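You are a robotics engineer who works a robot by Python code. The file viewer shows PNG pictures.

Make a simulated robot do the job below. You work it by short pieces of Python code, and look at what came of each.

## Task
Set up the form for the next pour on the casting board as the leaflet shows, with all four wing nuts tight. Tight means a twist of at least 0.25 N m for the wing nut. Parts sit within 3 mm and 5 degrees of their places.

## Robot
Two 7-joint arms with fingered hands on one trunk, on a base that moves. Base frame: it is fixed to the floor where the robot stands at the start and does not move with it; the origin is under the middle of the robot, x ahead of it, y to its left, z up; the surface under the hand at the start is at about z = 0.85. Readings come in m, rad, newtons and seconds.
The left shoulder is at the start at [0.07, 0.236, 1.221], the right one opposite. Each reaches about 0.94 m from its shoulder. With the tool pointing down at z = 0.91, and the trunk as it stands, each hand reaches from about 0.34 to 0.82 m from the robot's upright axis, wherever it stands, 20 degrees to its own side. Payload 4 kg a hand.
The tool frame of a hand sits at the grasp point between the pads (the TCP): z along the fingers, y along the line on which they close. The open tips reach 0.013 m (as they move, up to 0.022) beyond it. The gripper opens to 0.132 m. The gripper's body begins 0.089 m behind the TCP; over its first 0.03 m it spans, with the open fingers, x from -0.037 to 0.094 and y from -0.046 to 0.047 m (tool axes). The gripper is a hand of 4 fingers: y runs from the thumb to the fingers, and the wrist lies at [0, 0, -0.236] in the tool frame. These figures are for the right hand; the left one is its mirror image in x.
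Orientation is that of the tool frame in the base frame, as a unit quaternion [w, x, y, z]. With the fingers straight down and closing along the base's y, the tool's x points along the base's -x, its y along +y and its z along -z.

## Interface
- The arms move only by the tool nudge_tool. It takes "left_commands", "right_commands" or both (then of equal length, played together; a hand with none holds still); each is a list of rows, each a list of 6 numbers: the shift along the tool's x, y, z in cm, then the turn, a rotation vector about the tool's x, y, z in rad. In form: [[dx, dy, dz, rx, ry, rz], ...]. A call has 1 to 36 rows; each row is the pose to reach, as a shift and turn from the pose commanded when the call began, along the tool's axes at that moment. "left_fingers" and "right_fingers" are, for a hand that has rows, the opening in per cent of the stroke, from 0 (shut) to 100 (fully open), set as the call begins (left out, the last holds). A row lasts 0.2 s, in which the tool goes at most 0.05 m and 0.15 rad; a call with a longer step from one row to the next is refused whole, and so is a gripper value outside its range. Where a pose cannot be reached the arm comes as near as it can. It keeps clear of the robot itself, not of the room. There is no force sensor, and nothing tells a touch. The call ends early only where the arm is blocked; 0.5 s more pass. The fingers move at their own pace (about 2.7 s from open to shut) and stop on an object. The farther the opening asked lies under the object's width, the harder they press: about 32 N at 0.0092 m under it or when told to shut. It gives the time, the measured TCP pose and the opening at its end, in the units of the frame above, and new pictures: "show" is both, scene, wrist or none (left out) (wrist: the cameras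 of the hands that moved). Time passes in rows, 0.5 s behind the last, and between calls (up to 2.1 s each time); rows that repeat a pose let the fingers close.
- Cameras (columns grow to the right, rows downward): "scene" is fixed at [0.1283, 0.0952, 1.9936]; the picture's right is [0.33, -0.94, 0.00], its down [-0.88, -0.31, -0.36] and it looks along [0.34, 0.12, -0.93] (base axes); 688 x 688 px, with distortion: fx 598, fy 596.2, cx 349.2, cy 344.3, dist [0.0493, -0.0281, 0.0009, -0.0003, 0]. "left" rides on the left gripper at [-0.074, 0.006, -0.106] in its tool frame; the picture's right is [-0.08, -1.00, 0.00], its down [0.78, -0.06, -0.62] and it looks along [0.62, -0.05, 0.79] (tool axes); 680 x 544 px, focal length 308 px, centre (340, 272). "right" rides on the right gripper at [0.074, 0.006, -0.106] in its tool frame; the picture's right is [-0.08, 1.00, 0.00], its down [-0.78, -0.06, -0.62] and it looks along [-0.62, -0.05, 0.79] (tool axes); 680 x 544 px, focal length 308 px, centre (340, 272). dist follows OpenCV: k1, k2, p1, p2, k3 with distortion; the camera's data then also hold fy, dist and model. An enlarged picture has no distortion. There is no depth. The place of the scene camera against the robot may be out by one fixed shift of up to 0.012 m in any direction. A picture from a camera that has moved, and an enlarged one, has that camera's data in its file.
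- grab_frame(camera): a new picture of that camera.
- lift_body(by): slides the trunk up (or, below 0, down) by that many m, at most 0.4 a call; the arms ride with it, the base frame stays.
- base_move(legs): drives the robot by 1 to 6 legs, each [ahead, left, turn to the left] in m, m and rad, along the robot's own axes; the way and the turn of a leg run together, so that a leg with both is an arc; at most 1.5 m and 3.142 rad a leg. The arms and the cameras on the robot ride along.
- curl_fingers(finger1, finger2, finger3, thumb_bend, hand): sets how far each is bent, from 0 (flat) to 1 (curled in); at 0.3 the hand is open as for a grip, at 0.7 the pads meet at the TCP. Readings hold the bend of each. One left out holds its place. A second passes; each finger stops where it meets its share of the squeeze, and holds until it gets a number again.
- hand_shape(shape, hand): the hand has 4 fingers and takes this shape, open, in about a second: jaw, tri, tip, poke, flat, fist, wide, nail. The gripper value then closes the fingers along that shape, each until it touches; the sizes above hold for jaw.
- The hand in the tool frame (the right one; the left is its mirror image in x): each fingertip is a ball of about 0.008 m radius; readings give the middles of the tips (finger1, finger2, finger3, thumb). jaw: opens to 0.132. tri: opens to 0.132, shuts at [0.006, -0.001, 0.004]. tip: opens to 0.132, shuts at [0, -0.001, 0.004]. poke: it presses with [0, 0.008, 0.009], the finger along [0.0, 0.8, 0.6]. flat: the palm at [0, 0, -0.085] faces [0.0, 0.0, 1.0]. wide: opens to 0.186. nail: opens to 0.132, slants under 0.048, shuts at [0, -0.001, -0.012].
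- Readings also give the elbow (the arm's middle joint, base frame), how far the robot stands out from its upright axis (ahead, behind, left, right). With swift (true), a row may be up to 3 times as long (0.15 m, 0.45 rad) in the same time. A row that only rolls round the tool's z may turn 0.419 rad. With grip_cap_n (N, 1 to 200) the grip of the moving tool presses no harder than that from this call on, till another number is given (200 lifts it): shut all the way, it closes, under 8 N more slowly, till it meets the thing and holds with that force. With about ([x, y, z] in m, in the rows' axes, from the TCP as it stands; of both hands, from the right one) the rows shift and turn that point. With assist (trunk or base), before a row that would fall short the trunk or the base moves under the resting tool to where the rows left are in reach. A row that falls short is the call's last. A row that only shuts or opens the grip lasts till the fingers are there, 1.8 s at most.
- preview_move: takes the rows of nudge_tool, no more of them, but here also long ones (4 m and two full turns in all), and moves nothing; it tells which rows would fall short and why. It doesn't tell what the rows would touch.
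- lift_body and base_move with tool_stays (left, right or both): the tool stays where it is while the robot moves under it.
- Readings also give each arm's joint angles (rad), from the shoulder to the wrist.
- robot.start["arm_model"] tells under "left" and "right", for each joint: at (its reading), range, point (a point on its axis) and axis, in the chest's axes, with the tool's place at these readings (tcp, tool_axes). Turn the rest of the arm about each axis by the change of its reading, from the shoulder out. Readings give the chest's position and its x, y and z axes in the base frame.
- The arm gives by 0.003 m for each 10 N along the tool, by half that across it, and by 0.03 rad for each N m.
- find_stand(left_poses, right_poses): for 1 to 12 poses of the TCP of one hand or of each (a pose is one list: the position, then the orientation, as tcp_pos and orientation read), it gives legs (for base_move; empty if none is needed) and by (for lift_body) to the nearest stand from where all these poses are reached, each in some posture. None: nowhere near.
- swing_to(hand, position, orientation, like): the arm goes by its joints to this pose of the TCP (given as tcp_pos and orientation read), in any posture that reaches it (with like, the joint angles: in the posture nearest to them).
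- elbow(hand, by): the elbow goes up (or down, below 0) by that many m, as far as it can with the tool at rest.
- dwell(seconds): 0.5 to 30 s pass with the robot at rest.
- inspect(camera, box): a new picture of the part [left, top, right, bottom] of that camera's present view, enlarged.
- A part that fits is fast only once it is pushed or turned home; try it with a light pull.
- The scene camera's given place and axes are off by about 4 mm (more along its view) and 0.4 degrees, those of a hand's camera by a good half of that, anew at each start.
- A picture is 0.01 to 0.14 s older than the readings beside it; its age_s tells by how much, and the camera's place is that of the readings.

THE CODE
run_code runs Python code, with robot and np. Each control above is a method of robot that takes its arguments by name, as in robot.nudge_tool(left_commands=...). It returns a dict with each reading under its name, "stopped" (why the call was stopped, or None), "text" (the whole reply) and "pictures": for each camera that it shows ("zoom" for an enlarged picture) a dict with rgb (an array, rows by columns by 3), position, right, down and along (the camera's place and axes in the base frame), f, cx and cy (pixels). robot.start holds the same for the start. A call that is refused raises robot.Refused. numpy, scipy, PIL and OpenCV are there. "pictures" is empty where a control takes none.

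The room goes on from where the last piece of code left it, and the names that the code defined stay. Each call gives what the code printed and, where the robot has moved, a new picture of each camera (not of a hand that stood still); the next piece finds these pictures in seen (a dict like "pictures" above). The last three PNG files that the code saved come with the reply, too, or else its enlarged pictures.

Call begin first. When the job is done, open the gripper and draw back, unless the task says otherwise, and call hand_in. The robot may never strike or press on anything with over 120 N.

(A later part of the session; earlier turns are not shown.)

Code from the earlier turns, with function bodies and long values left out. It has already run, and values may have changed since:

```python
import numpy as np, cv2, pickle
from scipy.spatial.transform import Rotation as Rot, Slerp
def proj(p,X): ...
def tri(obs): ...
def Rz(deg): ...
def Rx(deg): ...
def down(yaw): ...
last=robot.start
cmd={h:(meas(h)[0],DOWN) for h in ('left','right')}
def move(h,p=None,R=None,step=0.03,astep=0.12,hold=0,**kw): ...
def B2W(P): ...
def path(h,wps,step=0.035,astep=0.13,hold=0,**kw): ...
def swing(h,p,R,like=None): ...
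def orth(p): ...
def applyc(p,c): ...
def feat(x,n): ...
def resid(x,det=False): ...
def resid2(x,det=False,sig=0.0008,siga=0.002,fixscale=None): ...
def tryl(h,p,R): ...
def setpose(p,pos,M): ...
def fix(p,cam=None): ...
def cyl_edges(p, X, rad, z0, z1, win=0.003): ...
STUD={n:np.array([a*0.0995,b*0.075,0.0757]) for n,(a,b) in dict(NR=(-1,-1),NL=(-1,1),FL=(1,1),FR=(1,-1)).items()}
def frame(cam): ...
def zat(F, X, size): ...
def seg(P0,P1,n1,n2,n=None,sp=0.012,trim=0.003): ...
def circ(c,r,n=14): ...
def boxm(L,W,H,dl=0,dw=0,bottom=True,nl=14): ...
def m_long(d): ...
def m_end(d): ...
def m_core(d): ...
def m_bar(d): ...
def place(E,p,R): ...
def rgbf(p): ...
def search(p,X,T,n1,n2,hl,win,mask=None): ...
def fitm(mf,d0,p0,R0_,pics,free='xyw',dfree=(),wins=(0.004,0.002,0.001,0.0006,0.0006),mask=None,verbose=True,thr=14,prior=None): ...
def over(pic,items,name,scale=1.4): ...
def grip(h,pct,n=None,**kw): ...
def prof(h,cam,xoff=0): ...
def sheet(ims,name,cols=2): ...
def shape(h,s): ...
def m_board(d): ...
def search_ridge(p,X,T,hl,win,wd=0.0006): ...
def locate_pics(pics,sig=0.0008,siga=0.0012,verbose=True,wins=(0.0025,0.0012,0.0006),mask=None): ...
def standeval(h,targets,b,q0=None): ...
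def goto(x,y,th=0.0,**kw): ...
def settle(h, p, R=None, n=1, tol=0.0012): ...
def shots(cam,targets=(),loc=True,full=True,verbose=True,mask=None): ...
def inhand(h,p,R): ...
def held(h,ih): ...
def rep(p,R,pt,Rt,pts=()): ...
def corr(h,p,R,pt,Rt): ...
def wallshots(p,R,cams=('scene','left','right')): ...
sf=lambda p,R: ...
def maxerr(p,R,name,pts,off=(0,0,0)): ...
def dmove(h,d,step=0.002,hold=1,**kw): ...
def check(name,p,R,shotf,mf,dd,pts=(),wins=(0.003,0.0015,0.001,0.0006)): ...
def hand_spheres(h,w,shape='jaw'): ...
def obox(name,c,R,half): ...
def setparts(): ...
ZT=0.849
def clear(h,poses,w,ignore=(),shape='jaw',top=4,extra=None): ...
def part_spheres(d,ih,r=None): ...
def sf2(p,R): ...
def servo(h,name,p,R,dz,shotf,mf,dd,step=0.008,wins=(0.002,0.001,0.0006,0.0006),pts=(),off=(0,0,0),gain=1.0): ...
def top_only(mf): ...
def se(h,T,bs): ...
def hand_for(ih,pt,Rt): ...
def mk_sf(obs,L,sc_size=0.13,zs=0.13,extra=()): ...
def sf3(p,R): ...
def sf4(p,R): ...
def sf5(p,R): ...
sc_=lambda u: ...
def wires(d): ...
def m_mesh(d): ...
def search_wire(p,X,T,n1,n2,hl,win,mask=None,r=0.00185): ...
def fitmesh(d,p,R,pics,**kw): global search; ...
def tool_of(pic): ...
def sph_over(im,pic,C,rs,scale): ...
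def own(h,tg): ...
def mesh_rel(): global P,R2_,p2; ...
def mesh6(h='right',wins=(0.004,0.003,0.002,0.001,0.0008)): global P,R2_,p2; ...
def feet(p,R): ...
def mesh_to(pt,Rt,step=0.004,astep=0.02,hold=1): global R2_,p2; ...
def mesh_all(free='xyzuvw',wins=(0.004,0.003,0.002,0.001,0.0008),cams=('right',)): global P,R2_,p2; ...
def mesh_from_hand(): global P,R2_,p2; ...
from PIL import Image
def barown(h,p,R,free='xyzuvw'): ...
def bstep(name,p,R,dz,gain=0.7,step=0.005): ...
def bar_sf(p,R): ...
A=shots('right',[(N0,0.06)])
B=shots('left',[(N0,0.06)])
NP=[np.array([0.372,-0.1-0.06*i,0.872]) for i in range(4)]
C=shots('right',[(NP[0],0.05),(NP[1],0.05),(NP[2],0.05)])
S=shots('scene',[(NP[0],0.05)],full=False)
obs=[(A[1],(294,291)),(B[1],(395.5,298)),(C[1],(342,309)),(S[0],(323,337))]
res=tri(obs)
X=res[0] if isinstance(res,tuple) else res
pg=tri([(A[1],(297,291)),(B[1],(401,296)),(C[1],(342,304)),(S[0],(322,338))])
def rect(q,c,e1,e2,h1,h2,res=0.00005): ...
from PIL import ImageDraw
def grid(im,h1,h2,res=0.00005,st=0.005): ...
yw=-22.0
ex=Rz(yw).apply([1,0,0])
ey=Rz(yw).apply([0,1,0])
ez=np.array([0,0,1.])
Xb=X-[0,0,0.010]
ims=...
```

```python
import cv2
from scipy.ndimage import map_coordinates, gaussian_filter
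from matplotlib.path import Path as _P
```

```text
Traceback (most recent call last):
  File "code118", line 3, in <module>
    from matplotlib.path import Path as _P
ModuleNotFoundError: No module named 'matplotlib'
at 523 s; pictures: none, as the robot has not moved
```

```python
import cv2
from scipy.ndimage import map_coordinates, gaussian_filter
WO=np.array([(5.9,10),(11.2,20),(12.5,21.2),(15,21.7),(18,21),(19.6,19.2),(20,17.5),(20,12.3),(10.7,3),(5.9,3)])*1e-3
WT=0.0016
def nut_inside(Q,m=0.00015):
    r=np.hypot(Q[...,0],Q[...,1]); z=Q[...,2]
    hub=(r<0.008-m)&(r>0.0043+m)&(z>m)&(z<0.010-m)
    ax=np.abs(Q[...,0]); w=np.abs(Q[...,1])<WT-m
    for a,b in zip(WO,np.roll(WO,-1,0)):
        t=(b-a)/np.linalg.norm(b-a)
        w&=((ax-a[0])*t[1]-(z-a[1])*t[0])>m
    return hub|w
def nut_edges(c):
    # c camera in nut frame -> points,tangents,weights
    X=[];T=[];W=[]
    for rad,z,w,n in((0.008,0.010,1.,36),(0.0043,0.010,1.,24),(0.008,0.0,0.6,36)):
        for a in np.arange(n)*2*np.pi/n+0.05:
            u=np.array([np.cos(a),np.sin(a),0]); P_=u*rad+[0,0,z]
            if rad>0.005 and z>0.005 and abs(P_[1])<WT+0.0006: continue
            X.append(P_);T.append([-u[1],u[0],0]);W.append(w)
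    d=np.hypot(c[0],c[1])
    if d>0.03:
        a0=np.arctan2(c[1],c[0]); da=np.arccos(0.008/d)
        for s in(-1,1):
            u=np.array([np.cos(a0+s*da),np.sin(a0+s*da),0])
            for z in(0.0015,0.004,0.006,0.0085): X.append(u*0.008+[0,0,z]);T.append([0,0,1]);W.append(0.6)
    for sx in(-1,1):
        for a,b in zip(WO[:8],WO[1:9]):
            Ln=np.linalg.norm(b-a); n=max(1,int(round(Ln/0.0016))); t=(b-a)/Ln
            for k in range(n):
                q=a+(b-a)*(k+0.5)/n
                for sy in(-1,1):
                    X.append([sx*q[0],sy*WT,q[1]]);T.append([sx*t[0],0,t[1]]);W.append(0.8)
            
        # wing root on hub top
        X.append([sx*0.0059,0,0.010]);T.append([0,1,0]);W.append(0.8)
    X=np.array(X,float);T=np.array(T,float);W=np.array(W)
    v=c-X; v/=np.linalg.norm(v,axis=1)[:,None]
    s=np.arange(0.0004,0.045,0.0003)
    vis=~nut_inside(X[:,None,:]+v[:,None,:]*s[None,:,None]).any(1)
    return X[vis],T[vis],W[vis]
def _img(q):
    if '_g' not in q: q['_g']=gaussian_filter(q['rgb'].astype(np.float32),(1.0,1.0,0))
    return q['_g']
def nut_vis(q,p,R,occ=None):
    c=np.array(q['position']); X,T,W=nut_edges(R.inv().apply(c-p))
    Xw=p+R.apply(X)
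    ok=np.ones(len(X),bool)
    if occ is not None:
        v=c-Xw; Ln=np.linalg.norm(v,axis=1); v/=Ln[:,None]
        for C_,rr in zip(*occ):
            t=((C_-Xw)*v).sum(1); dd=np.linalg.norm(C_-Xw-t[:,None]*v,axis=1)
            ok&=~((t>-0.002)&(t<Ln)&(dd<rr))
    uv=proj(q,Xw); H_,W_=q['rgb'].shape[:2]
    ok&=(uv[:,0]>8)&(uv[:,0]<W_-8)&(uv[:,1]>8)&(uv[:,1]<H_-8)
    return X[ok],T[ok],W[ok]
def nutfit(pics,p,R,free='xyzuvw',wins=(0.0015,0.001,0.0006,0.0004,0.0004),occ=None,verbose=True,prior=None):
    p=np.array(p,float); idx=['xyzuvw'.index(f) for f in free]; cen=np.array([0,0,0.011])
    p00,R00=p.copy(),R
    for win in wins:
        rows=[];cnt=[]
        for q in pics:
            X,T,W=nut_vis(q,p,R,occ)
            if len(X)==0: cnt.append((0,0)); continue
            Xw=p+R.apply(X); uv=proj(q,Xw); t2=proj(q,Xw+R.apply(T)*1e-4)-uv
            tl=np.linalg.norm(t2,axis=1); t2/=tl[:,None]; n2=np.c_[-t2[:,1],t2[:,0]]
            dep=(Xw-np.array(q['position']))@np.array(q['along']); sc=q['f']/dep.mean()
            s=np.arange(-win*sc-2,win*sc+2.01,0.5); a=np.linspace(-0.0005,0.0005,5)*sc
            G=uv[:,None,None,:]+s[None,:,None,None]*n2[:,None,None,:]+a[None,None,:,None]*t2[:,None,None,:]
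            im=_img(q)
            pr=np.stack([map_coordinates(im[...,k],[G[...,1],G[...,0]],order=1,mode='nearest').mean(2) for k in range(3)],-1)
            g=np.linalg.norm(pr[:,4:]-pr[:,:-4],axis=2); ss=s[2:-2]
            gw=g*np.exp(-0.5*(ss/(win*sc))**2)
            k=np.clip(gw.argmax(1),1,len(ss)-2); i=np.arange(len(k))
            g0,g1,g2=g[i,k-1],g[i,k],g[i,k+1]
            good=(g1>=g0)&(g1>=g2)&(g1>5)&(tl>0.25e-4*sc)
            off=ss[k]+0.25*(g0-g2)/np.minimum(g0-2*g1+g2,-1e-6)
            cw=p+R.apply(cen)
            J=[]
            for j in range(6):
                e=np.zeros(3); e[j%3]=1
                dX=e*1e-4 if j<3 else np.cross(e*1e-2,Xw-cw)
                J.append(((proj(q,Xw+dX)-uv)*n2).sum(1)/(1e-4 if j<3 else 1e-2)/sc)
            J=np.array(J).T
            w=W*np.minimum(g1/20,1)
            rows.append((J[good],off[good]/sc,w[good])); cnt.append((int(good.sum()),len(good)))
        J=np.vstack([r_[0] for r_ in rows])[:,idx]; b=np.concatenate([r_[1] for r_ in rows]); w=np.concatenate([r_[2] for r_ in rows])
        x=np.zeros(len(idx)); sg=0.00015
        pri=np.array(prior if prior is not None else [0.005]*3+[0.2]*3)[idx]
        x0=np.r_[(p00+R00.apply(cen))-(p+R.apply(cen)),(R00*R.inv()).as_rotvec()][idx]
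        for it in range(12):
            e=b-J@x; ww=w/(1+(e/max(sg,win*0.3))**2)**2 if it else w
            Hh=(J.T*ww)@J/sg**2+np.diag(1/pri**2)
            x=np.linalg.solve(Hh,(J.T*ww)@b/sg**2+x0/pri**2)
        d=np.zeros(6); d[idx]=x
        cw=p+R.apply(cen)+d[:3]; R=Rot.from_rotvec(d[3:])*R; p=cw-R.apply(cen)
    e=b-J@x; sd=np.sqrt(np.diag(np.linalg.inv(Hh)))*np.array([1000]*3+[57.3]*3)[idx]
    score=float((w*(np.abs(e)<0.0002)).sum())
    if verbose: print('nut',p.round(4),'tilt',np.degrees(R.apply([0,0,1])[:2]).round(1),'yaw',round(nyaw(R),1),cnt,'score',round(score,1),'sd',sd.round(2))
    return p,R,score
def nyaw(R):
    e=R.apply([1,0,0]); return float(np.degrees(np.arctan2(e[1],e[0])))
def nover(q,p,R,occ=None,scale=1.0):
    im=Image.fromarray(q['rgb']); im=im.resize((int(im.size[0]*scale),int(im.size[1]*scale))); d=ImageDraw.Draw(im)
    X,T,W=nut_vis(q,p,R,occ)
    if len(X):
        a=(proj(q,p+R.apply(X-T*0.0003))+.5)*scale; b=(proj(q,p+R.apply(X+T*0.0003))+.5)*scale
        for u,v in zip(a,b): d.line([tuple(u),tuple(v)],fill=(0,255,0))
    return im
PS=[A[1],B[1],C[1],S[0]]
pn,Rn,_=nutfit(PS,Xb,Rz(-22))
for q in PS: nutfit([q],pn,Rn)
sheet([nover(q,pn,Rn) for q in PS],'s.png')
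```

```text
nut [ 0.3724 -0.0925  0.8595] tilt [0.1 0.3] yaw -20.8 [(96, 163), (52, 151), (58, 161), (66, 167)] score 194.3 sd [0.02 0.02 0.03 0.15 0.19 0.1 ]
nut [ 0.3725 -0.0927  0.8594] tilt [-0.6  1. ] yaw -21.3 [(100, 161)] score 81.2 sd [0.03 0.17 0.62 0.27 0.49 0.21]
nut [ 0.3715 -0.0913  0.8608] tilt [ 0.5 -0.8] yaw -21.4 [(96, 149)] score 74.5 sd [0.29 0.67 0.81 0.26 0.32 0.24]
nut [ 0.3727 -0.0917  0.8587] tilt [-0.   0.4] yaw -21.4 [(106, 160)] score 84.1 sd [0.03 0.38 0.43 0.31 0.37 0.38]
nut [ 0.3731 -0.0927  0.8572] tilt [-1.8  0.2] yaw -20.7 [(99, 165)] score 82.6 sd [0.64 0.49 2.89 0.31 0.71 0.18]
at 523 s; pictures: s.png
```

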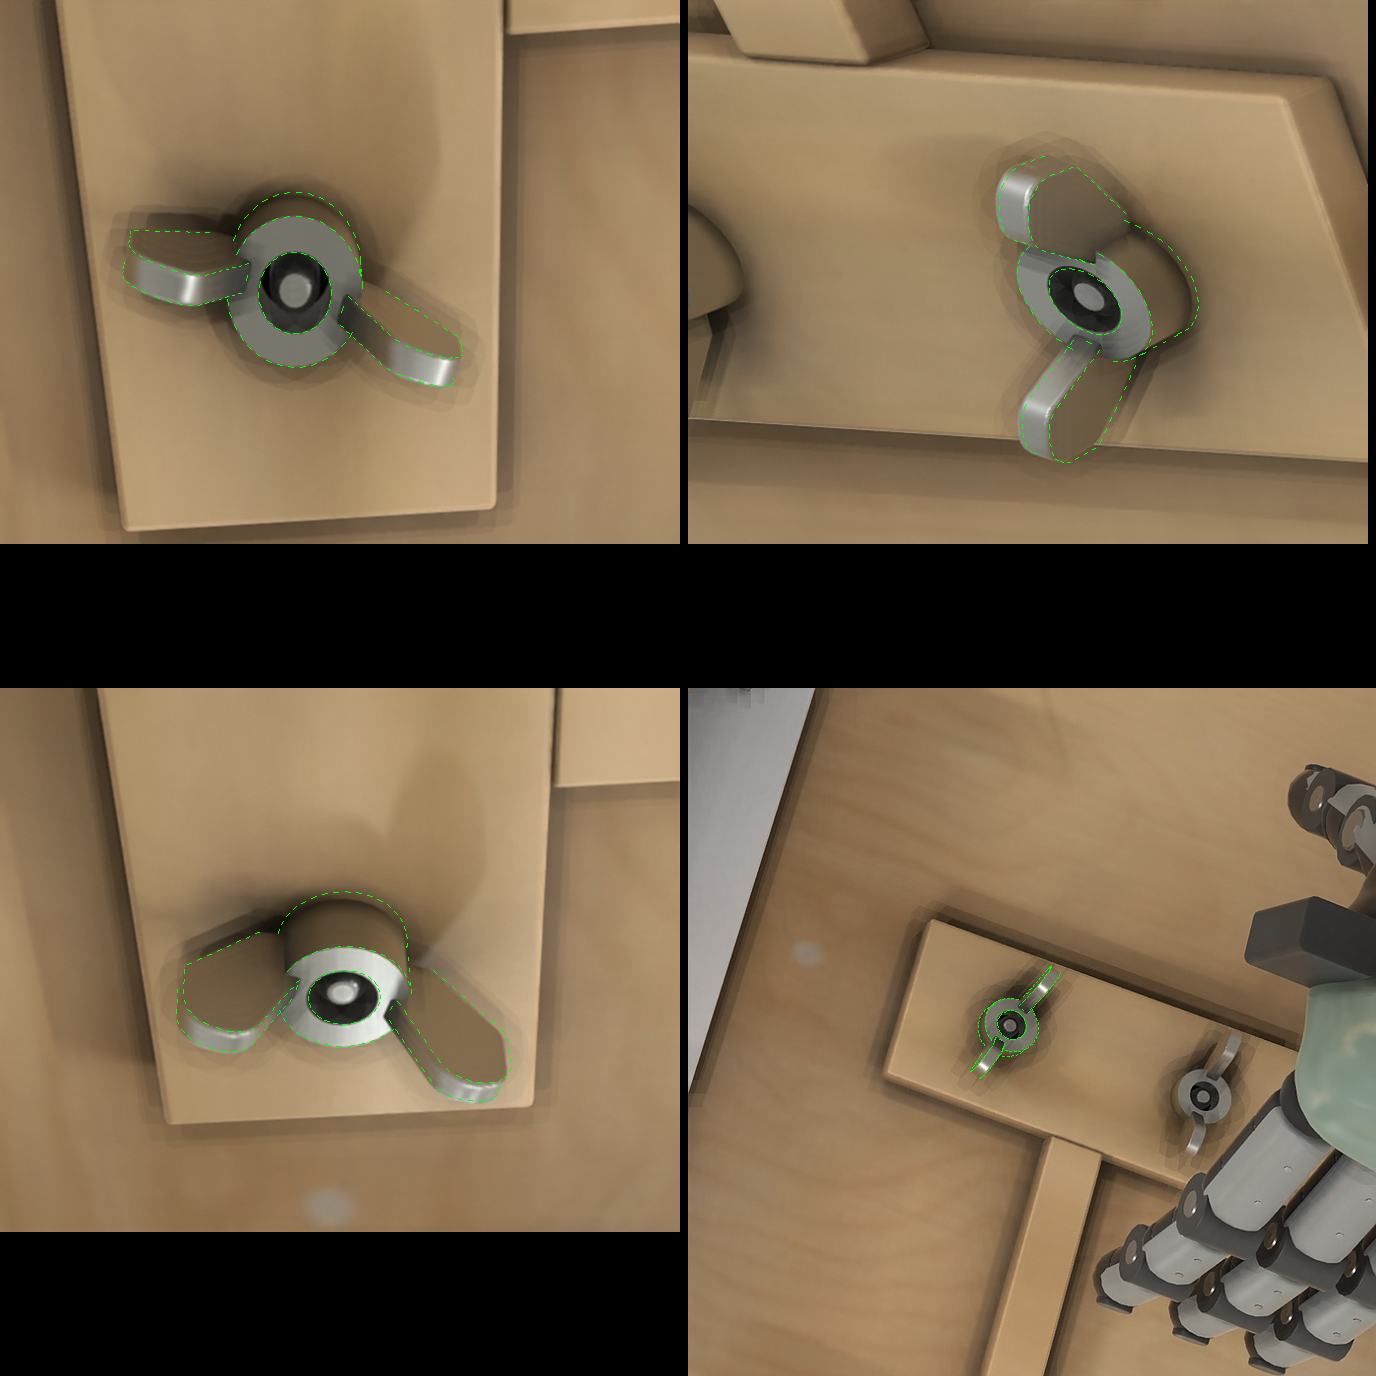

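```python
ZR=0.8594
NUT={1:(pn,Rn)}
def nutsearch(pics,p,yaws,free='xyw',occ=None,Rb=None,wins=(0.002,0.001,0.0005)):
    best=None
    for y in yaws:
        r=nutfit(pics,p,Rz(y),free=free,wins=wins,verbose=False,occ=occ)
        if best is None or r[2]>best[2]: best=r
    return nutfit(pics,best[0],best[1],free=free,occ=occ,wins=(0.0006,0.0004,0.0004))
r=nutsearch([C[2]],[0.3715,-0.1525,ZR],(-10,0,10)); NUT[2]=r[:2]
r=nutsearch([C[0]],[0.3705,-0.2125,ZR],(0,10,20)); NUT[3]=r[:2]
SW={k:B2W(v) for k,v in STUD.items()}; print(SW)
for k in SW:
    print(k)
    T=[(SW[k]+[0,0,0.015],down(y)) for y in (250,130,10)]
    se('right',T,[(-0.124,0.31,-0.2,1.38),(-0.124,0.31,0,1.38),(-0.16,0.40,0,1.38),(-0.16,0.48,0,1.38),(-0.08,0.40,0,1.38)])
print('rack')
T=[(np.array([0.371,-0.0925-0.06*i,0.88]),down(y)) for i,y in enumerate((249,265,280,270))]+[(np.array([0.371,-0.0925-0.06*i,0.88]),down(y)) for i,y in ((0,69),(3,90))]
se('right',T,[(-0.124,0.31,-0.2,1.38),(-0.124,0.28,-0.1,1.38),(-0.124,0.28,0,1.38)])
```

```text
nut [ 0.3715 -0.1519  0.8594] tilt [0. 0.] yaw -7.6 [(103, 160)] score 74.0 sd [0.03 0.03 0.18]
nut [ 0.3705 -0.2118  0.8594] tilt [0. 0.] yaw 7.0 [(51, 160)] score 40.5 sd [0.05 0.03 0.15]
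{'NR': array([0.2568, 0.1195, 0.9426]), 'NL': array([0.2597, 0.2695, 0.9426]), 'FL': array([0.4586, 0.2658, 0.9426]), 'FR': array([0.4558, 0.1158, 0.9426])}
NR
right (-0.124, 0.31, -0.2, 1.38) [(0.0, 0.03, 7, [0.2, -0.1, 1.44]), (0.0, 0.33, 5, [0.19, -0.13, 1.39]), (0.0, 0.38, 5, [0.19, -0.12, 1.41])]
right (-0.124, 0.31, 0, 1.38) [(0.0, 0.08, 7, [0.23, -0.12, 1.42]), (0.0, 0.3, 5, [0.22, -0.14, 1.39]), (0.0, 0.32, 4, [0.23, -0.13, 1.4])]
right (-0.16, 0.4, 0, 1.38) [(0.0, 0.03, 7, [0.13, -0.11, 1.37]), (0.0, 0.3, 5, [0.13, -0.11, 1.38]), (0.0, 0.34, 5, [0.13, -0.1, 1.4])]
right (-0.16, 0.48, 0, 1.38) [(0.0, 0.24, 5, [0.07, -0.07, 1.37]), (0.0, 0.29, 5, [0.07, -0.06, 1.38]), (0.0, 0.32, 5, [0.08, -0.06, 1.39])]
right (-0.08, 0.4, 0, 1.38) [(0.026, 0.0, 7, [0.17, -0.13, 1.36]), (0.0, 0.19, 4, [0.18, -0.13, 1.38]), (0.0, 0.19, 4, [0.17, -0.13, 1.36])]
NL
right (-0.124, 0.31, -0.2, 1.38) [(0.0, 0.3, 7, [0.24, 0.04, 1.43]), (0.0, 0.34, 2, [0.24, 0.04, 1.44]), (0.0, 0.37, 5, [0.24, 0.02, 1.4])]
right (-0.124, 0.31, 0, 1.38) [(0.0, 0.4, 3, [0.29, 0.04, 1.43]), (0.0, 0.35, 3, [0.29, 0.05, 1.44]), (0.0, 0.36, 5, [0.29, 0.02, 1.4])]
right (-0.16, 0.4, 0, 1.38) [(0.0, 0.16, 7, [0.23, 0.04, 1.43]), (0.0, 0.32, 5, [0.23, 0.02, 1.39]), (0.0, 0.37, 5, [0.23, 0.02, 1.4])]
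right (-0.16, 0.48, 0, 1.38) [(0.009, 0.0, 7, [0.2, 0.05, 1.44]), (0.0, 0.31, 5, [0.18, 0.03, 1.39]), (0.0, 0.36, 5, [0.18, 0.03, 1.4])]
right (-0.08, 0.4, 0, 1.38) [(0.0, 0.24, 4, [0.31, 0.03, 1.42]), (0.0, 0.24, 4, [0.31, 0.02, 1.39]), (0.0, 0.24, 4, [0.31, 0.02, 1.4])]
FL
right (-0.124, 0.31, -0.2, 1.38) [(0.0, 0.16, 5, [0.24, 0.1, 1.34]), (0.0, 0.18, 2, [0.24, 0.1, 1.36]), (0.0, 0.17, 2, [0.24, 0.1, 1.37])]
right (-0.124, 0.31, 0, 1.38) [(0.0, 0.03, 7, [0.29, 0.05, 1.35]), (0.0, 0.32, 5, [0.29, 0.06, 1.38]), (0.0, 0.39, 5, [0.29, 0.07, 1.39])]
right (-0.16, 0.4, 0, 1.38) [(0.0, 0.2, 5, [0.25, 0.09, 1.35]), (0.0, 0.33, 5, [0.25, 0.1, 1.38]), (0.0, 0.4, 5, [0.25, 0.11, 1.39])]
right (-0.16, 0.48, 0, 1.38) [(0.0, 0.22, 5, [0.23, 0.12, 1.36]), (0.0, 0.34, 5, [0.24, 0.12, 1.38]), (0.0, 0.39, 3, [0.24, 0.13, 1.4])]
right (-0.08, 0.4, 0, 1.38) [(0.003, 0.0, 7, [0.32, 0.09, 1.46]), (0.0, 0.33, 5, [0.32, 0.05, 1.39]), (0.0, 0.4, 5, [0.32, 0.06, 1.4])]
FR
right (-0.124, 0.31, -0.2, 1.38) [(0.0, 0.21, 5, [0.23, -0.03, 1.35]), (0.0, 0.34, 5, [0.23, -0.03, 1.38]), (0.0, 0.41, 3, [0.23, -0.02, 1.39])]
right (-0.124, 0.31, 0, 1.38) [(0.0, 0.18, 7, [0.26, -0.07, 1.36]), (0.0, 0.34, 5, [0.27, -0.06, 1.39]), (0.0, 0.41, 5, [0.27, -0.06, 1.4])]
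right (-0.16, 0.4, 0, 1.38) [(0.0, 0.24, 5, [0.22, -0.0, 1.36]), (0.0, 0.35, 5, [0.22, 0.0, 1.38]), (0.0, 0.37, 3, [0.22, 0.01, 1.4])]
right (-0.16, 0.48, 0, 1.38) [(0.0, 0.26, 5, [0.2, 0.05, 1.36]), (0.0, 0.35, 5, [0.2, 0.05, 1.38]), (0.0, 0.34, 3, [0.2, 0.06, 1.39])]
right (-0.08, 0.4, 0, 1.38) [(0.0, 0.24, 5, [0.26, -0.06, 1.37]), (0.0, 0.33, 5, [0.26, -0.05, 1.39]), (0.0, 0.39, 5, [0.27, -0.05, 1.4])]
rack
right (-0.124, 0.31, -0.2, 1.38) [(0.0, 0.35, 5, [0.13, -0.18, 1.32]), (0.0, 0.4, 5, [0.12, -0.19, 1.33]), (0.0, 0.43, 5, [0.12, -0.2, 1.33]), (0.0, 0.42, 5, [0.13, -0.19, 1.32]), (0.0, 0.38, 5, [0.14, -0.18, 1.33]), (0.0, 0.44, 5, [0.13, -0.19, 1.32])]
right (-0.124, 0.28, -0.1, 1.38) [(0.0, 0.36, 5, [0.15, -0.22, 1.32]), (0.0, 0.4, 5, [0.14, -0.23, 1.33]), (0.0, 0.43, 5, [0.13, -0.24, 1.34]), (0.0, 0.44, 5, [0.12, -0.24, 1.33]), (0.0, 0.39, 5, [0.16, -0.21, 1.33]), (0.0, 0.45, 5, [0.13, -0.24, 1.33])]
right (-0.124, 0.28, 0, 1.38) [(0.0, 0.38, 5, [0.16, -0.22, 1.33]), (0.0, 0.42, 5, [0.14, -0.24, 1.34]), (0.0, 0.45, 5, [0.13, -0.25, 1.34]), (0.0, 0.46, 5, [0.13, -0.25, 1.34]), (0.0, 0.4, 5, [0.16, -0.22, 1.33]), (0.0, 0.47, 5, [0.13, -0.25, 1.34])]
at 523 s; pictures: none, as the robot has not moved
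```

```python
pn,Rn=NUT[1]; yg=nyaw(Rn)+90
move('right',[pn[0],pn[1],0.97],down(yg),hold=0)
shape('right','tip')
grip('right',38,8)
print(last['right_fingertips'],last['right_gripper_width'],last['right_bend'])
move('right',pn+[0,0,0.055],down(yg),step=0.015,hold=2)
def nut_own(h,p,R,free='xyzuvw',size=0.04,occ=True,extra=(),**kw):
    Lq=shots(h,[(p+R.apply([0,0,0.012]),size)],loc=False)
    tp,tR=tool_of(Lq[0])
    oc=(tp+tR.apply(np.array(last[h+'_fingertips'])),[0.0085]*4) if occ else None
    r=nutfit([Lq[1]]+list(extra),p,R,free=free,occ=oc,**kw)
    pt_=tR.inv().apply(r[0]-tp); Rt_=tR.inv()*r[1]
    print('  in tool mm',(pt_*1000).round(1),'axis',np.degrees(Rt_.apply([0,0,1])[:2]).round(1),'wing',np.degrees(Rt_.apply([1,0,0])[[0,2]]).round(1))
    return r[0],r[1],Lq,oc
p,R,Lq,oc=nut_own('right',pn,Rn,'xyw',wins=(0.003,0.002,0.001,0.0005))
sheet([nover(Lq[1],p,R,oc),Image.fromarray(Lq[0]['rgb'])],'s.png')
```

```text
right at [ 0.3745 -0.0947  0.968 ] err mm [ 2.1 -2.2 -2. ] deg [ 0.19  0.13 -0.11] w 0.1319
right at [ 0.374  -0.0944  0.9681] err mm [ 1.6 -1.9 -1.9] deg [ 0.35  0.1  -0.11] w 0.0501
[[0.023, 0.1013, -0.0103], [-0.0001, 0.0338, 0.0043], [-0.0226, 0.1023, -0.0119], [0.0002, -0.0351, 0.0044]] 0.0501 [0.02, 0.55, 0.01, 0.55]
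right at [ 0.374  -0.0941  0.9124] err mm [ 1.6 -1.6 -2.1] deg [ 0.25  0.04 -0.11] w 0.0501
nut [ 0.3715 -0.0919  0.8595] tilt [0.1 0.3] yaw -21.6 [(122, 158)] score 88.9 sd [0.03 0.03 0.16]
  in tool mm [ 0.7  1.3 53.9] axis [-0.5  0.2] wing [ 0.6 -0.2]
at 530 s; pictures: scene, right, s.png
```

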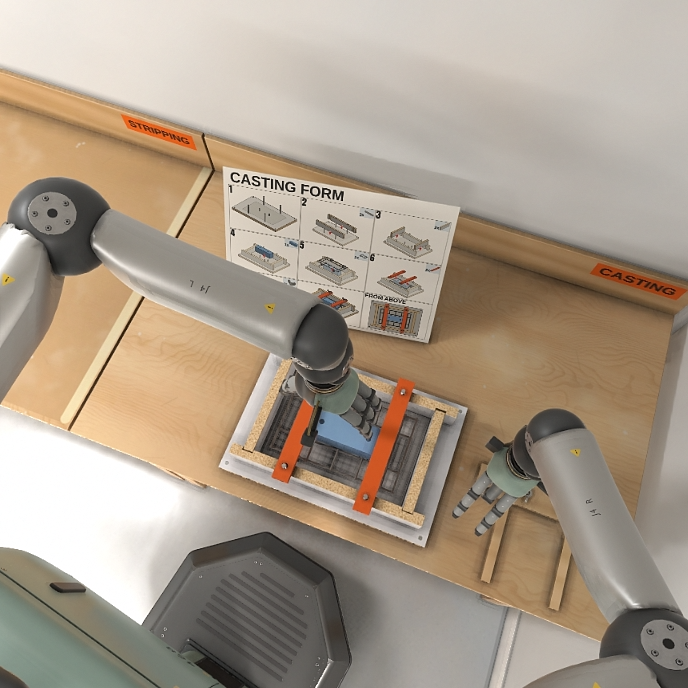

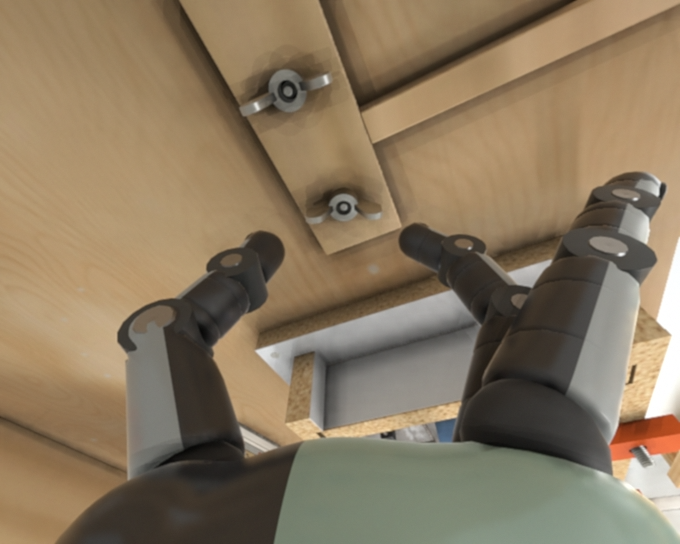

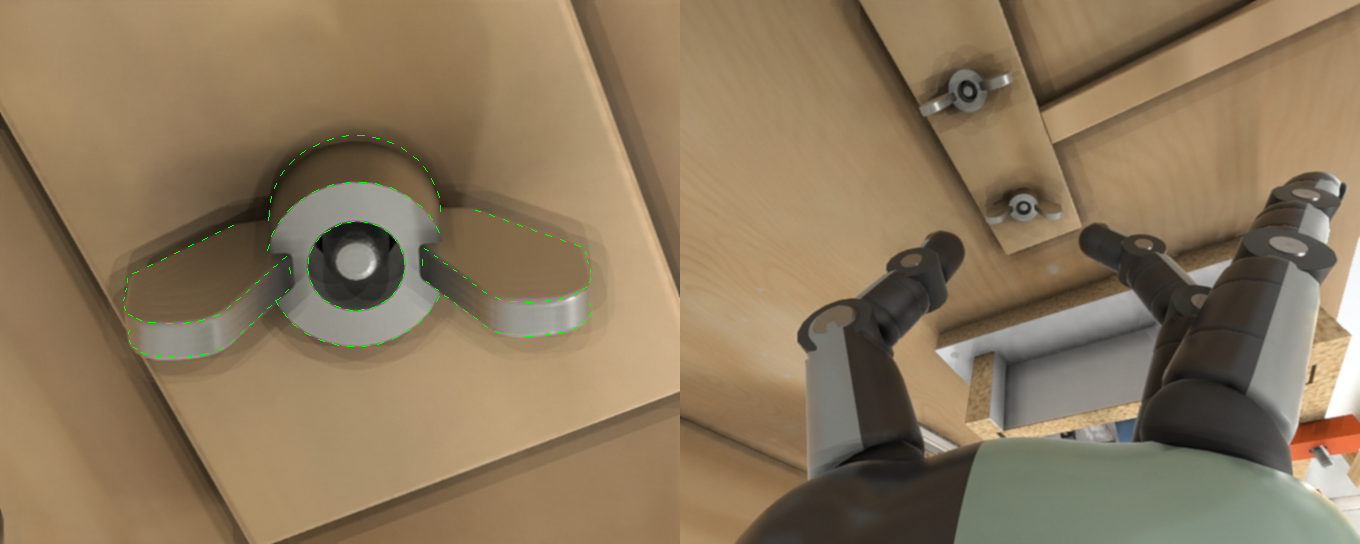

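```python
def to_nut(h,p,R,Lq,tgt,gain=1.0,step=0.008):
    tp,tR=tool_of(Lq[0])
    d=tR.inv().apply(p-tp)-np.array(tgt); d[:2]*=gain
    move(h,cmd[h][0]+tR.apply(d),step=step,hold=2,verbose=False)
to_nut('right',p,R,Lq,[0,-0.0007,0.036])
p,R,Lq,oc=nut_own('right',pn,Rn,'xyw',wins=(0.003,0.002,0.001,0.0005))
to_nut('right',p,R,Lq,[0,-0.0007,0.0195],0.7,0.005)
p,R,Lq,oc=nut_own('right',pn,Rn,'xyw',wins=(0.003,0.002,0.001,0.0005))
p2_,R2_,Lq,oc=nut_own('right',p,R,'xyzw')
LL=shots('left',[(pn+[0,0,0.015],0.07)]) if proj(frame('left'),pn)[0,0]>30 else None
sheet([nover(Lq[1],p,R,oc),Image.fromarray(Lq[0]['rgb'])]+([Image.fromarray(LL[1]['rgb'])] if LL and len(LL)>1 else []),'s.png')
```

```text
nut [ 0.3726 -0.0922  0.8595] tilt [0.1 0.3] yaw -21.5 [(117, 160)] score 89.6 sd [0.03 0.03 0.19]
  in tool mm [-0.2 -1.3 36.1] axis [-0.5  0.1] wing [ 0.5 -0.1]
nut [ 0.3704 -0.0936  0.8595] tilt [0.1 0.3] yaw -21.1 [(115, 160)] score 80.6 sd [0.04 0.03 0.17]
  in tool mm [ 1.6 -0.5 17.8] axis [-0.7  0.1] wing [ 0.2 -0.1]
nut [ 0.3709 -0.0925  0.8575] tilt [0.1 0.3] yaw -20.6 [(110, 160)] score 85.3 sd [0.08 0.16 0.28 0.2 ]
  in tool mm [ 0.4 -0.6 19.9] axis [-0.7  0.1] wing [-0.4 -0.1]
at 533 s; pictures: scene, right, s.png
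```

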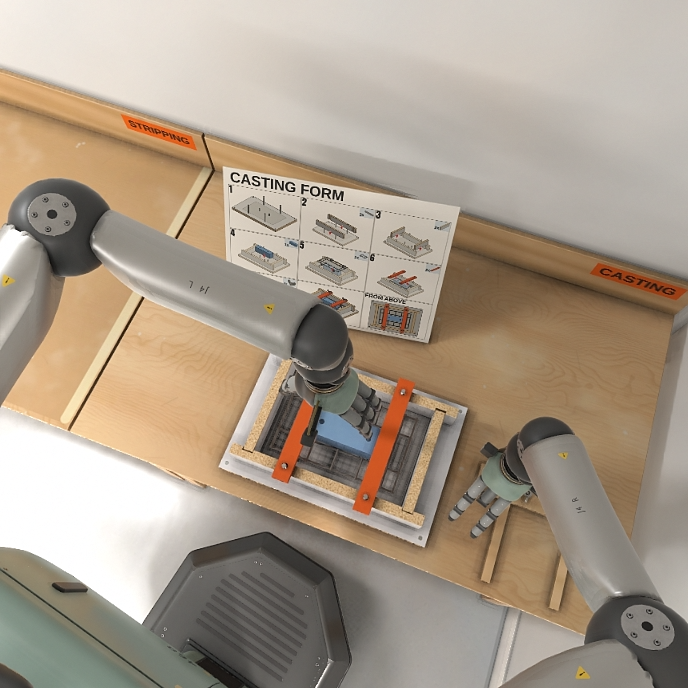

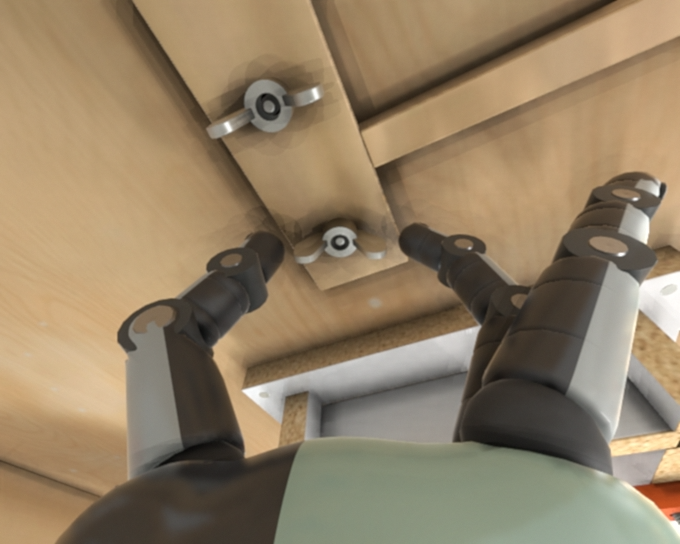

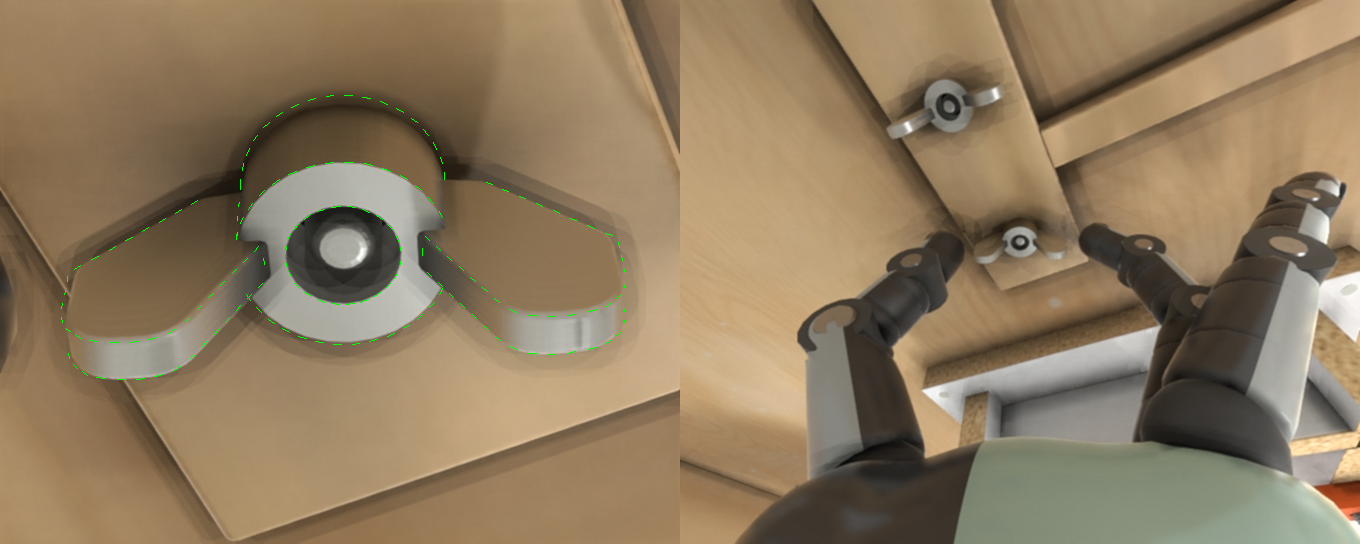

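```python
grip('right',0,10,grip_cap_n=7)
print(last['right_fingertips'],last['right_gripper_width'])
p,R,Lq,oc=nut_own('right',p2_,R2_,size=0.055)
def tips_over(im,q,h='right',r=0.008):
    tp,tR=tool_of(q); d=ImageDraw.Draw(im)
    for c in tp+tR.apply(np.array(last[h+'_fingertips'])):
        uv=proj(q,c)[0]; dep=(c-np.array(q['position']))@np.array(q['along']); rr=r*q['f']/dep
        d.ellipse([uv[0]-rr,uv[1]-rr,uv[0]+rr,uv[1]+rr],outline=(255,0,255)); d.ellipse([uv[0]-2,uv[1]-2,uv[0]+2,uv[1]+2],fill=(255,0,255))
    return im
sheet([tips_over(nover(Lq[1],p,R,oc),Lq[1]),Image.fromarray(Lq[0]['rgb'])],'s.png')
```

```text
right at [ 0.3703 -0.0928  0.8791] err mm [-0.3 -0.5 -1. ] deg [ 0.25  0.04 -0.11] w 0.0367
[[0.023, 0.0776, 0.0036], [-0.0011, 0.0262, 0.0048], [-0.0224, 0.0782, 0.0029], [0.0001, -0.0264, 0.0035]] 0.0367
nut [ 0.3697 -0.0919  0.8584] tilt [ 1.  -0.2] yaw -21.0 [(97, 154)] score 80.3 sd [0.09 0.19 0.32 0.29 0.42 0.35]
  in tool mm [-0.2  0.5 18.6] axis [-0.6 -0.8] wing [0.  0.8]
at 536 s; pictures: scene, right, s.png
```

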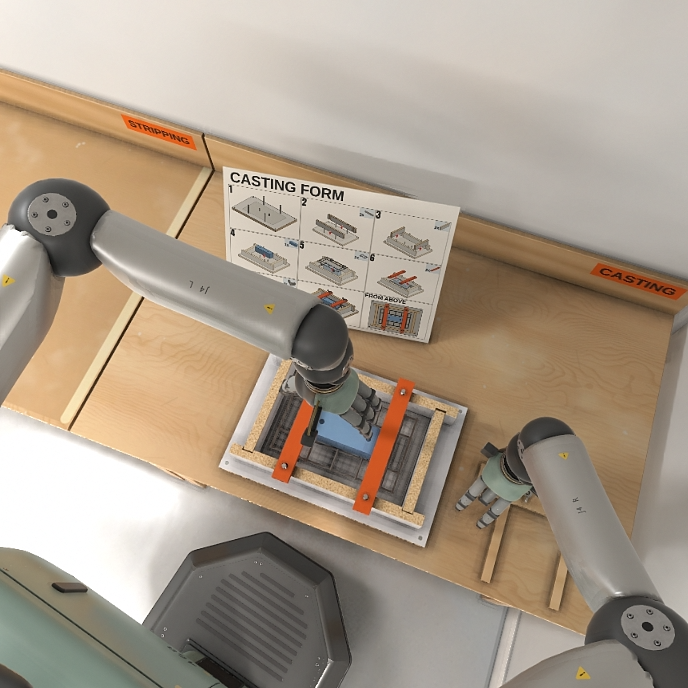

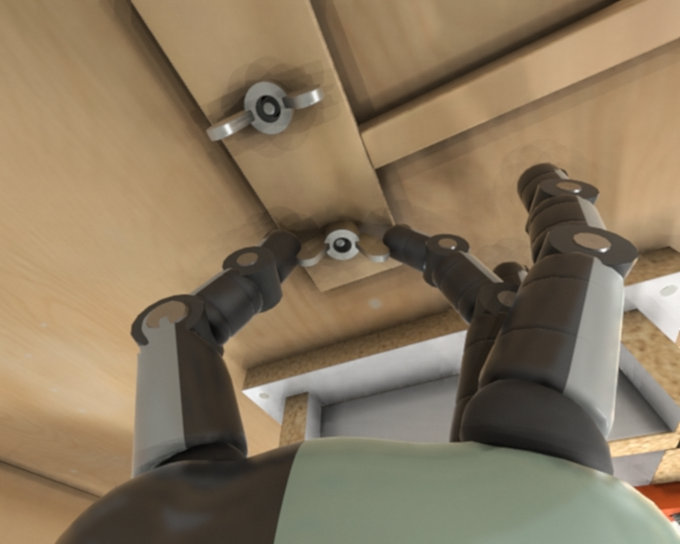

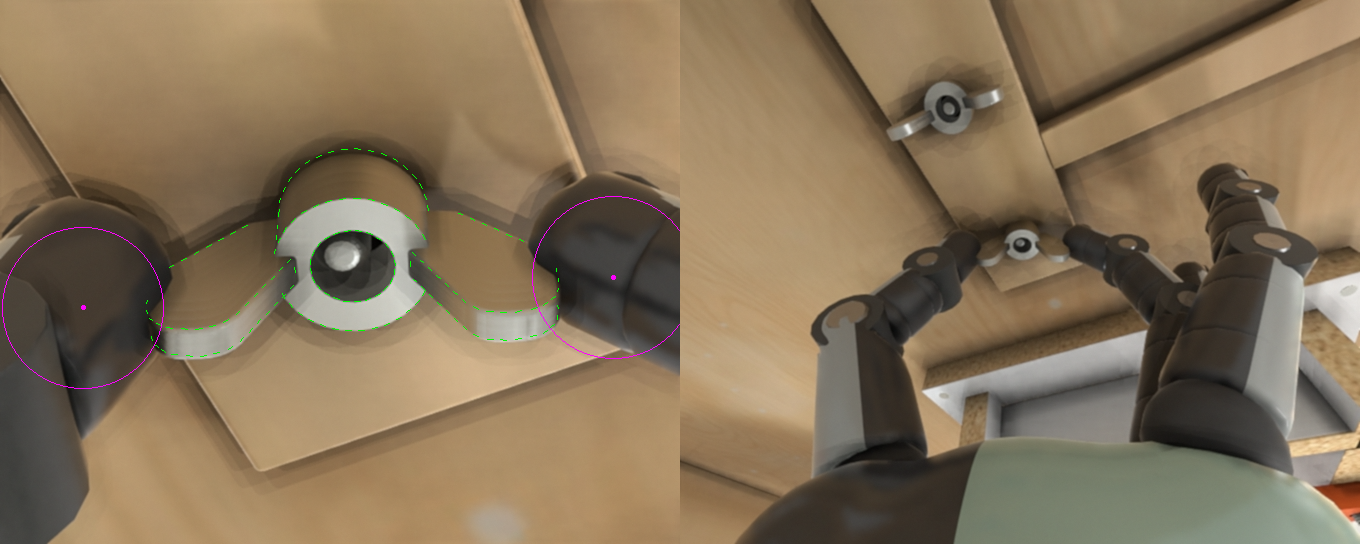

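```python
dmove('right',[0,0,0.028],step=0.004,hold=2)
print(last['right_fingertips'],last['right_gripper_width'])
p,R,Lq,oc=nut_own('right',p+[0,0,0.028],R,size=0.055,wins=(0.003,0.002,0.001,0.0006,0.0004,0.0004))
sheet([tips_over(nover(Lq[1],p,R,oc),Lq[1]),Image.fromarray(Lq[0]['rgb'])],'s.png')
```

```text
right at [ 0.3712 -0.0944  0.9062] err mm [ 0.6 -2.1 -1.9] deg [ 0.25  0.04 -0.11] w 0.0367
[[0.023, 0.0776, 0.0036], [-0.0011, 0.0262, 0.0048], [-0.0224, 0.0782, 0.0029], [0.0001, -0.0264, 0.0035]] 0.0367
nut [ 0.3712 -0.094   0.8883] tilt [0.5 1.5] yaw -21.4 [(101, 154)] score 80.4 sd [0.08 0.17 0.28 0.32 0.44 0.37]
  in tool mm [ 0.5  0.4 17.8] axis [-1.9  0.1] wing [ 0.5 -0.2]
at 538 s; pictures: scene, right, s.png
```

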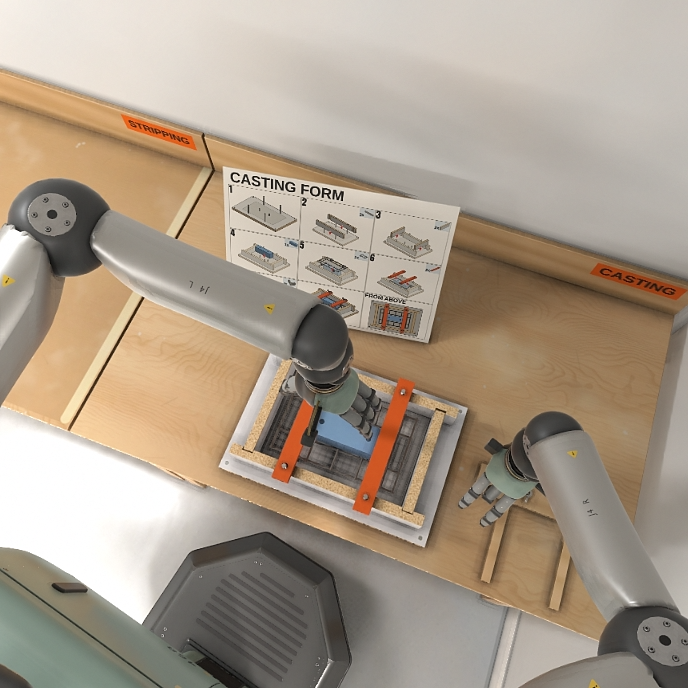

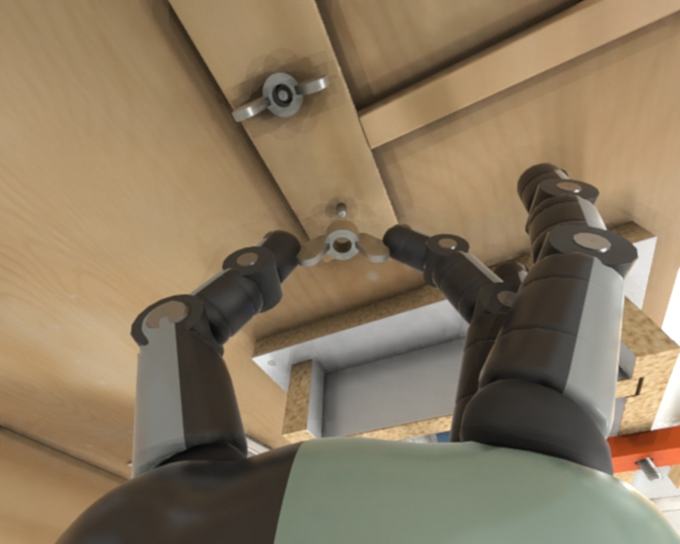

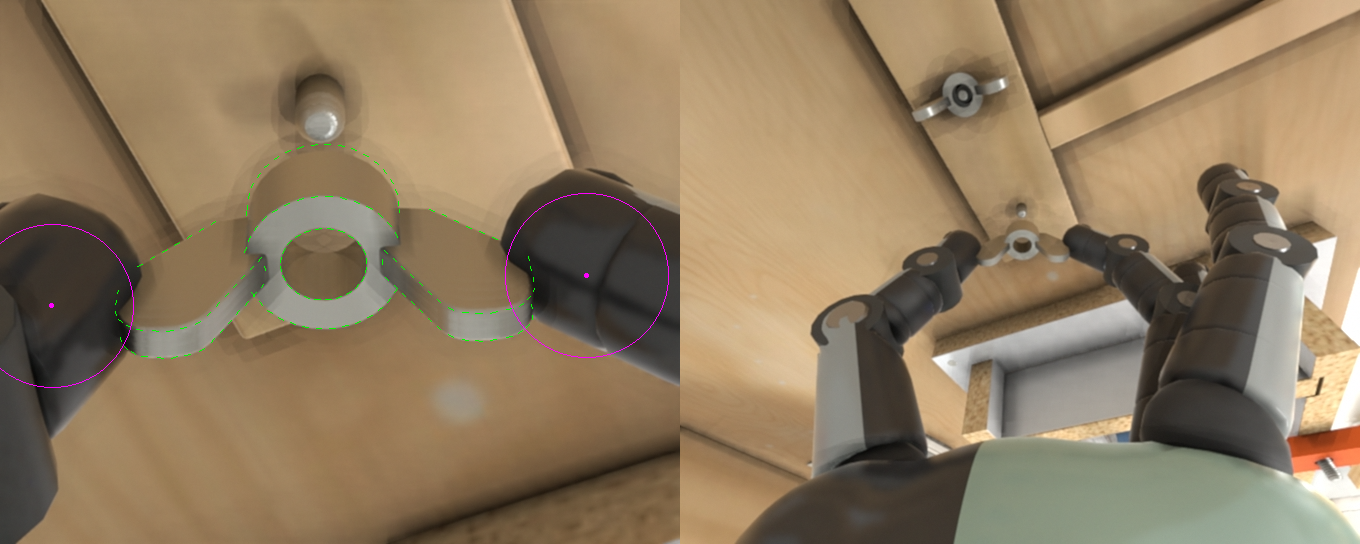

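```python
tp,tR=tool_of(Lq[0]); IH=(tR.inv().apply(p-tp),tR.inv()*R)
st='FR'; sp=SW[st]
move('left',[0.45,0.33,1.00],Rx(-12)*down(90),hold=0)
c0=cmd['right'][0]
path('right',[(np.array([c0[0],c0[1],0.995]),cmd['right'][1]),(np.array([sp[0],sp[1],0.995]),down(90)),(sp+[0,0,0.018+0.018],down(90))],step=0.025,hold=2)
def studE(sp):
    a=np.linspace(0,2*np.pi,25)
    return [sp+np.c_[0.003*np.cos(a),0.003*np.sin(a),0*a]]+[sp+np.c_[0.004*np.cos(a),0.004*np.sin(a),0*a-0.001]]
def sover(im,q,sp):
    d=ImageDraw.Draw(im)
    for c in studE(sp):
        for u in proj(q,c)+0.5: d.point(tuple(u),fill=(0,255,255))
    return im
def nut2(p,R,free='xyzuvw',size=0.05,wins=(0.002,0.001,0.0006,0.0004,0.0004),fit=True,vb=False,prior=None):
    c=p+R.apply([0,0,0.006])
    Rr=shots('right',[(c,size)],verbose=vb); Ll=shots('left',[(c,size)],verbose=vb)
    tp,tR=tool_of(Rr[0]); ft=np.array(last['right_fingertips'])
    C_=list(ft); rr=[0.009]*4
    for f,dr in zip(ft,([0,.5,-.87],[0,.5,-.87],[0,.5,-.87],[0,-.25,-.97])):
        for s in (0.008,0.016,0.024,0.034): C_.append(f+np.array(dr)*s); rr.append(0.0095 if s<0.02 else 0.012)
    oc=(tp+tR.apply(np.array(C_)),rr)
    P=[Rr[1]]+Ll[1:2]
    if fit:
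        p,R,_=nutfit(P,p,R,free=free,occ=oc,wins=wins,prior=prior)
        print('  vs stud mm',((p-sp)*1000).round(2),' in tool',(tR.inv().apply(p-tp)*1000).round(1),'axis',np.degrees((tR.inv()*R).apply([0,0,1])[:2]).round(1),'hand yaw',round(nyaw(tR)-180,1))
    return p,R,P,oc,(tp,tR)
def nshow(p,R,P,oc,extra=()): sheet([sover(nover(q,p,R,oc),q,sp) for q in P]+list(extra),'s.png')
p,R=cmd['right'][0]+cmd['right'][1].apply(IH[0]),cmd['right'][1]*IH[1]
p,R,P,oc,TP=nut2(p,R,size=0.06,wins=(0.003,0.002,0.001,0.0006,0.0004),vb=True)
nshow(p,R,P,oc)
```

```text
left at [0.4508 0.3313 0.9989] err mm [ 0.8  1.3 -1.1] deg [-0.09  0.23 -0.11] w 0.1315
right at [0.457  0.117  0.9766] err mm [ 1.2  1.2 -2. ] deg [ 0.16 -0.16  0.08] w 0.0365
loc right [ 0.32  0.61 -0.54] [ 0.017 -0.027 -0.086] inl 53 89 sd [0.19 0.24 0.25]
loc left [ 0.65 -0.05  0.12] [ 0.033  0.003 -0.071] inl 92 149 sd [0.21 0.19 0.22]
nut [0.4578 0.1182 0.9594] tilt [-0.5  0.7] yaw -0.5 [(99, 153), (63, 147)] score 129.8 sd [0.03 0.03 0.02 0.24 0.16 0.23]
  vs stud mm [ 1.98  2.4  16.75]  in tool [ 0.2  0.3 18. ] axis [-1.   0.5] hand yaw -270.0
at 545 s; pictures: scene, right, left, s.png
```

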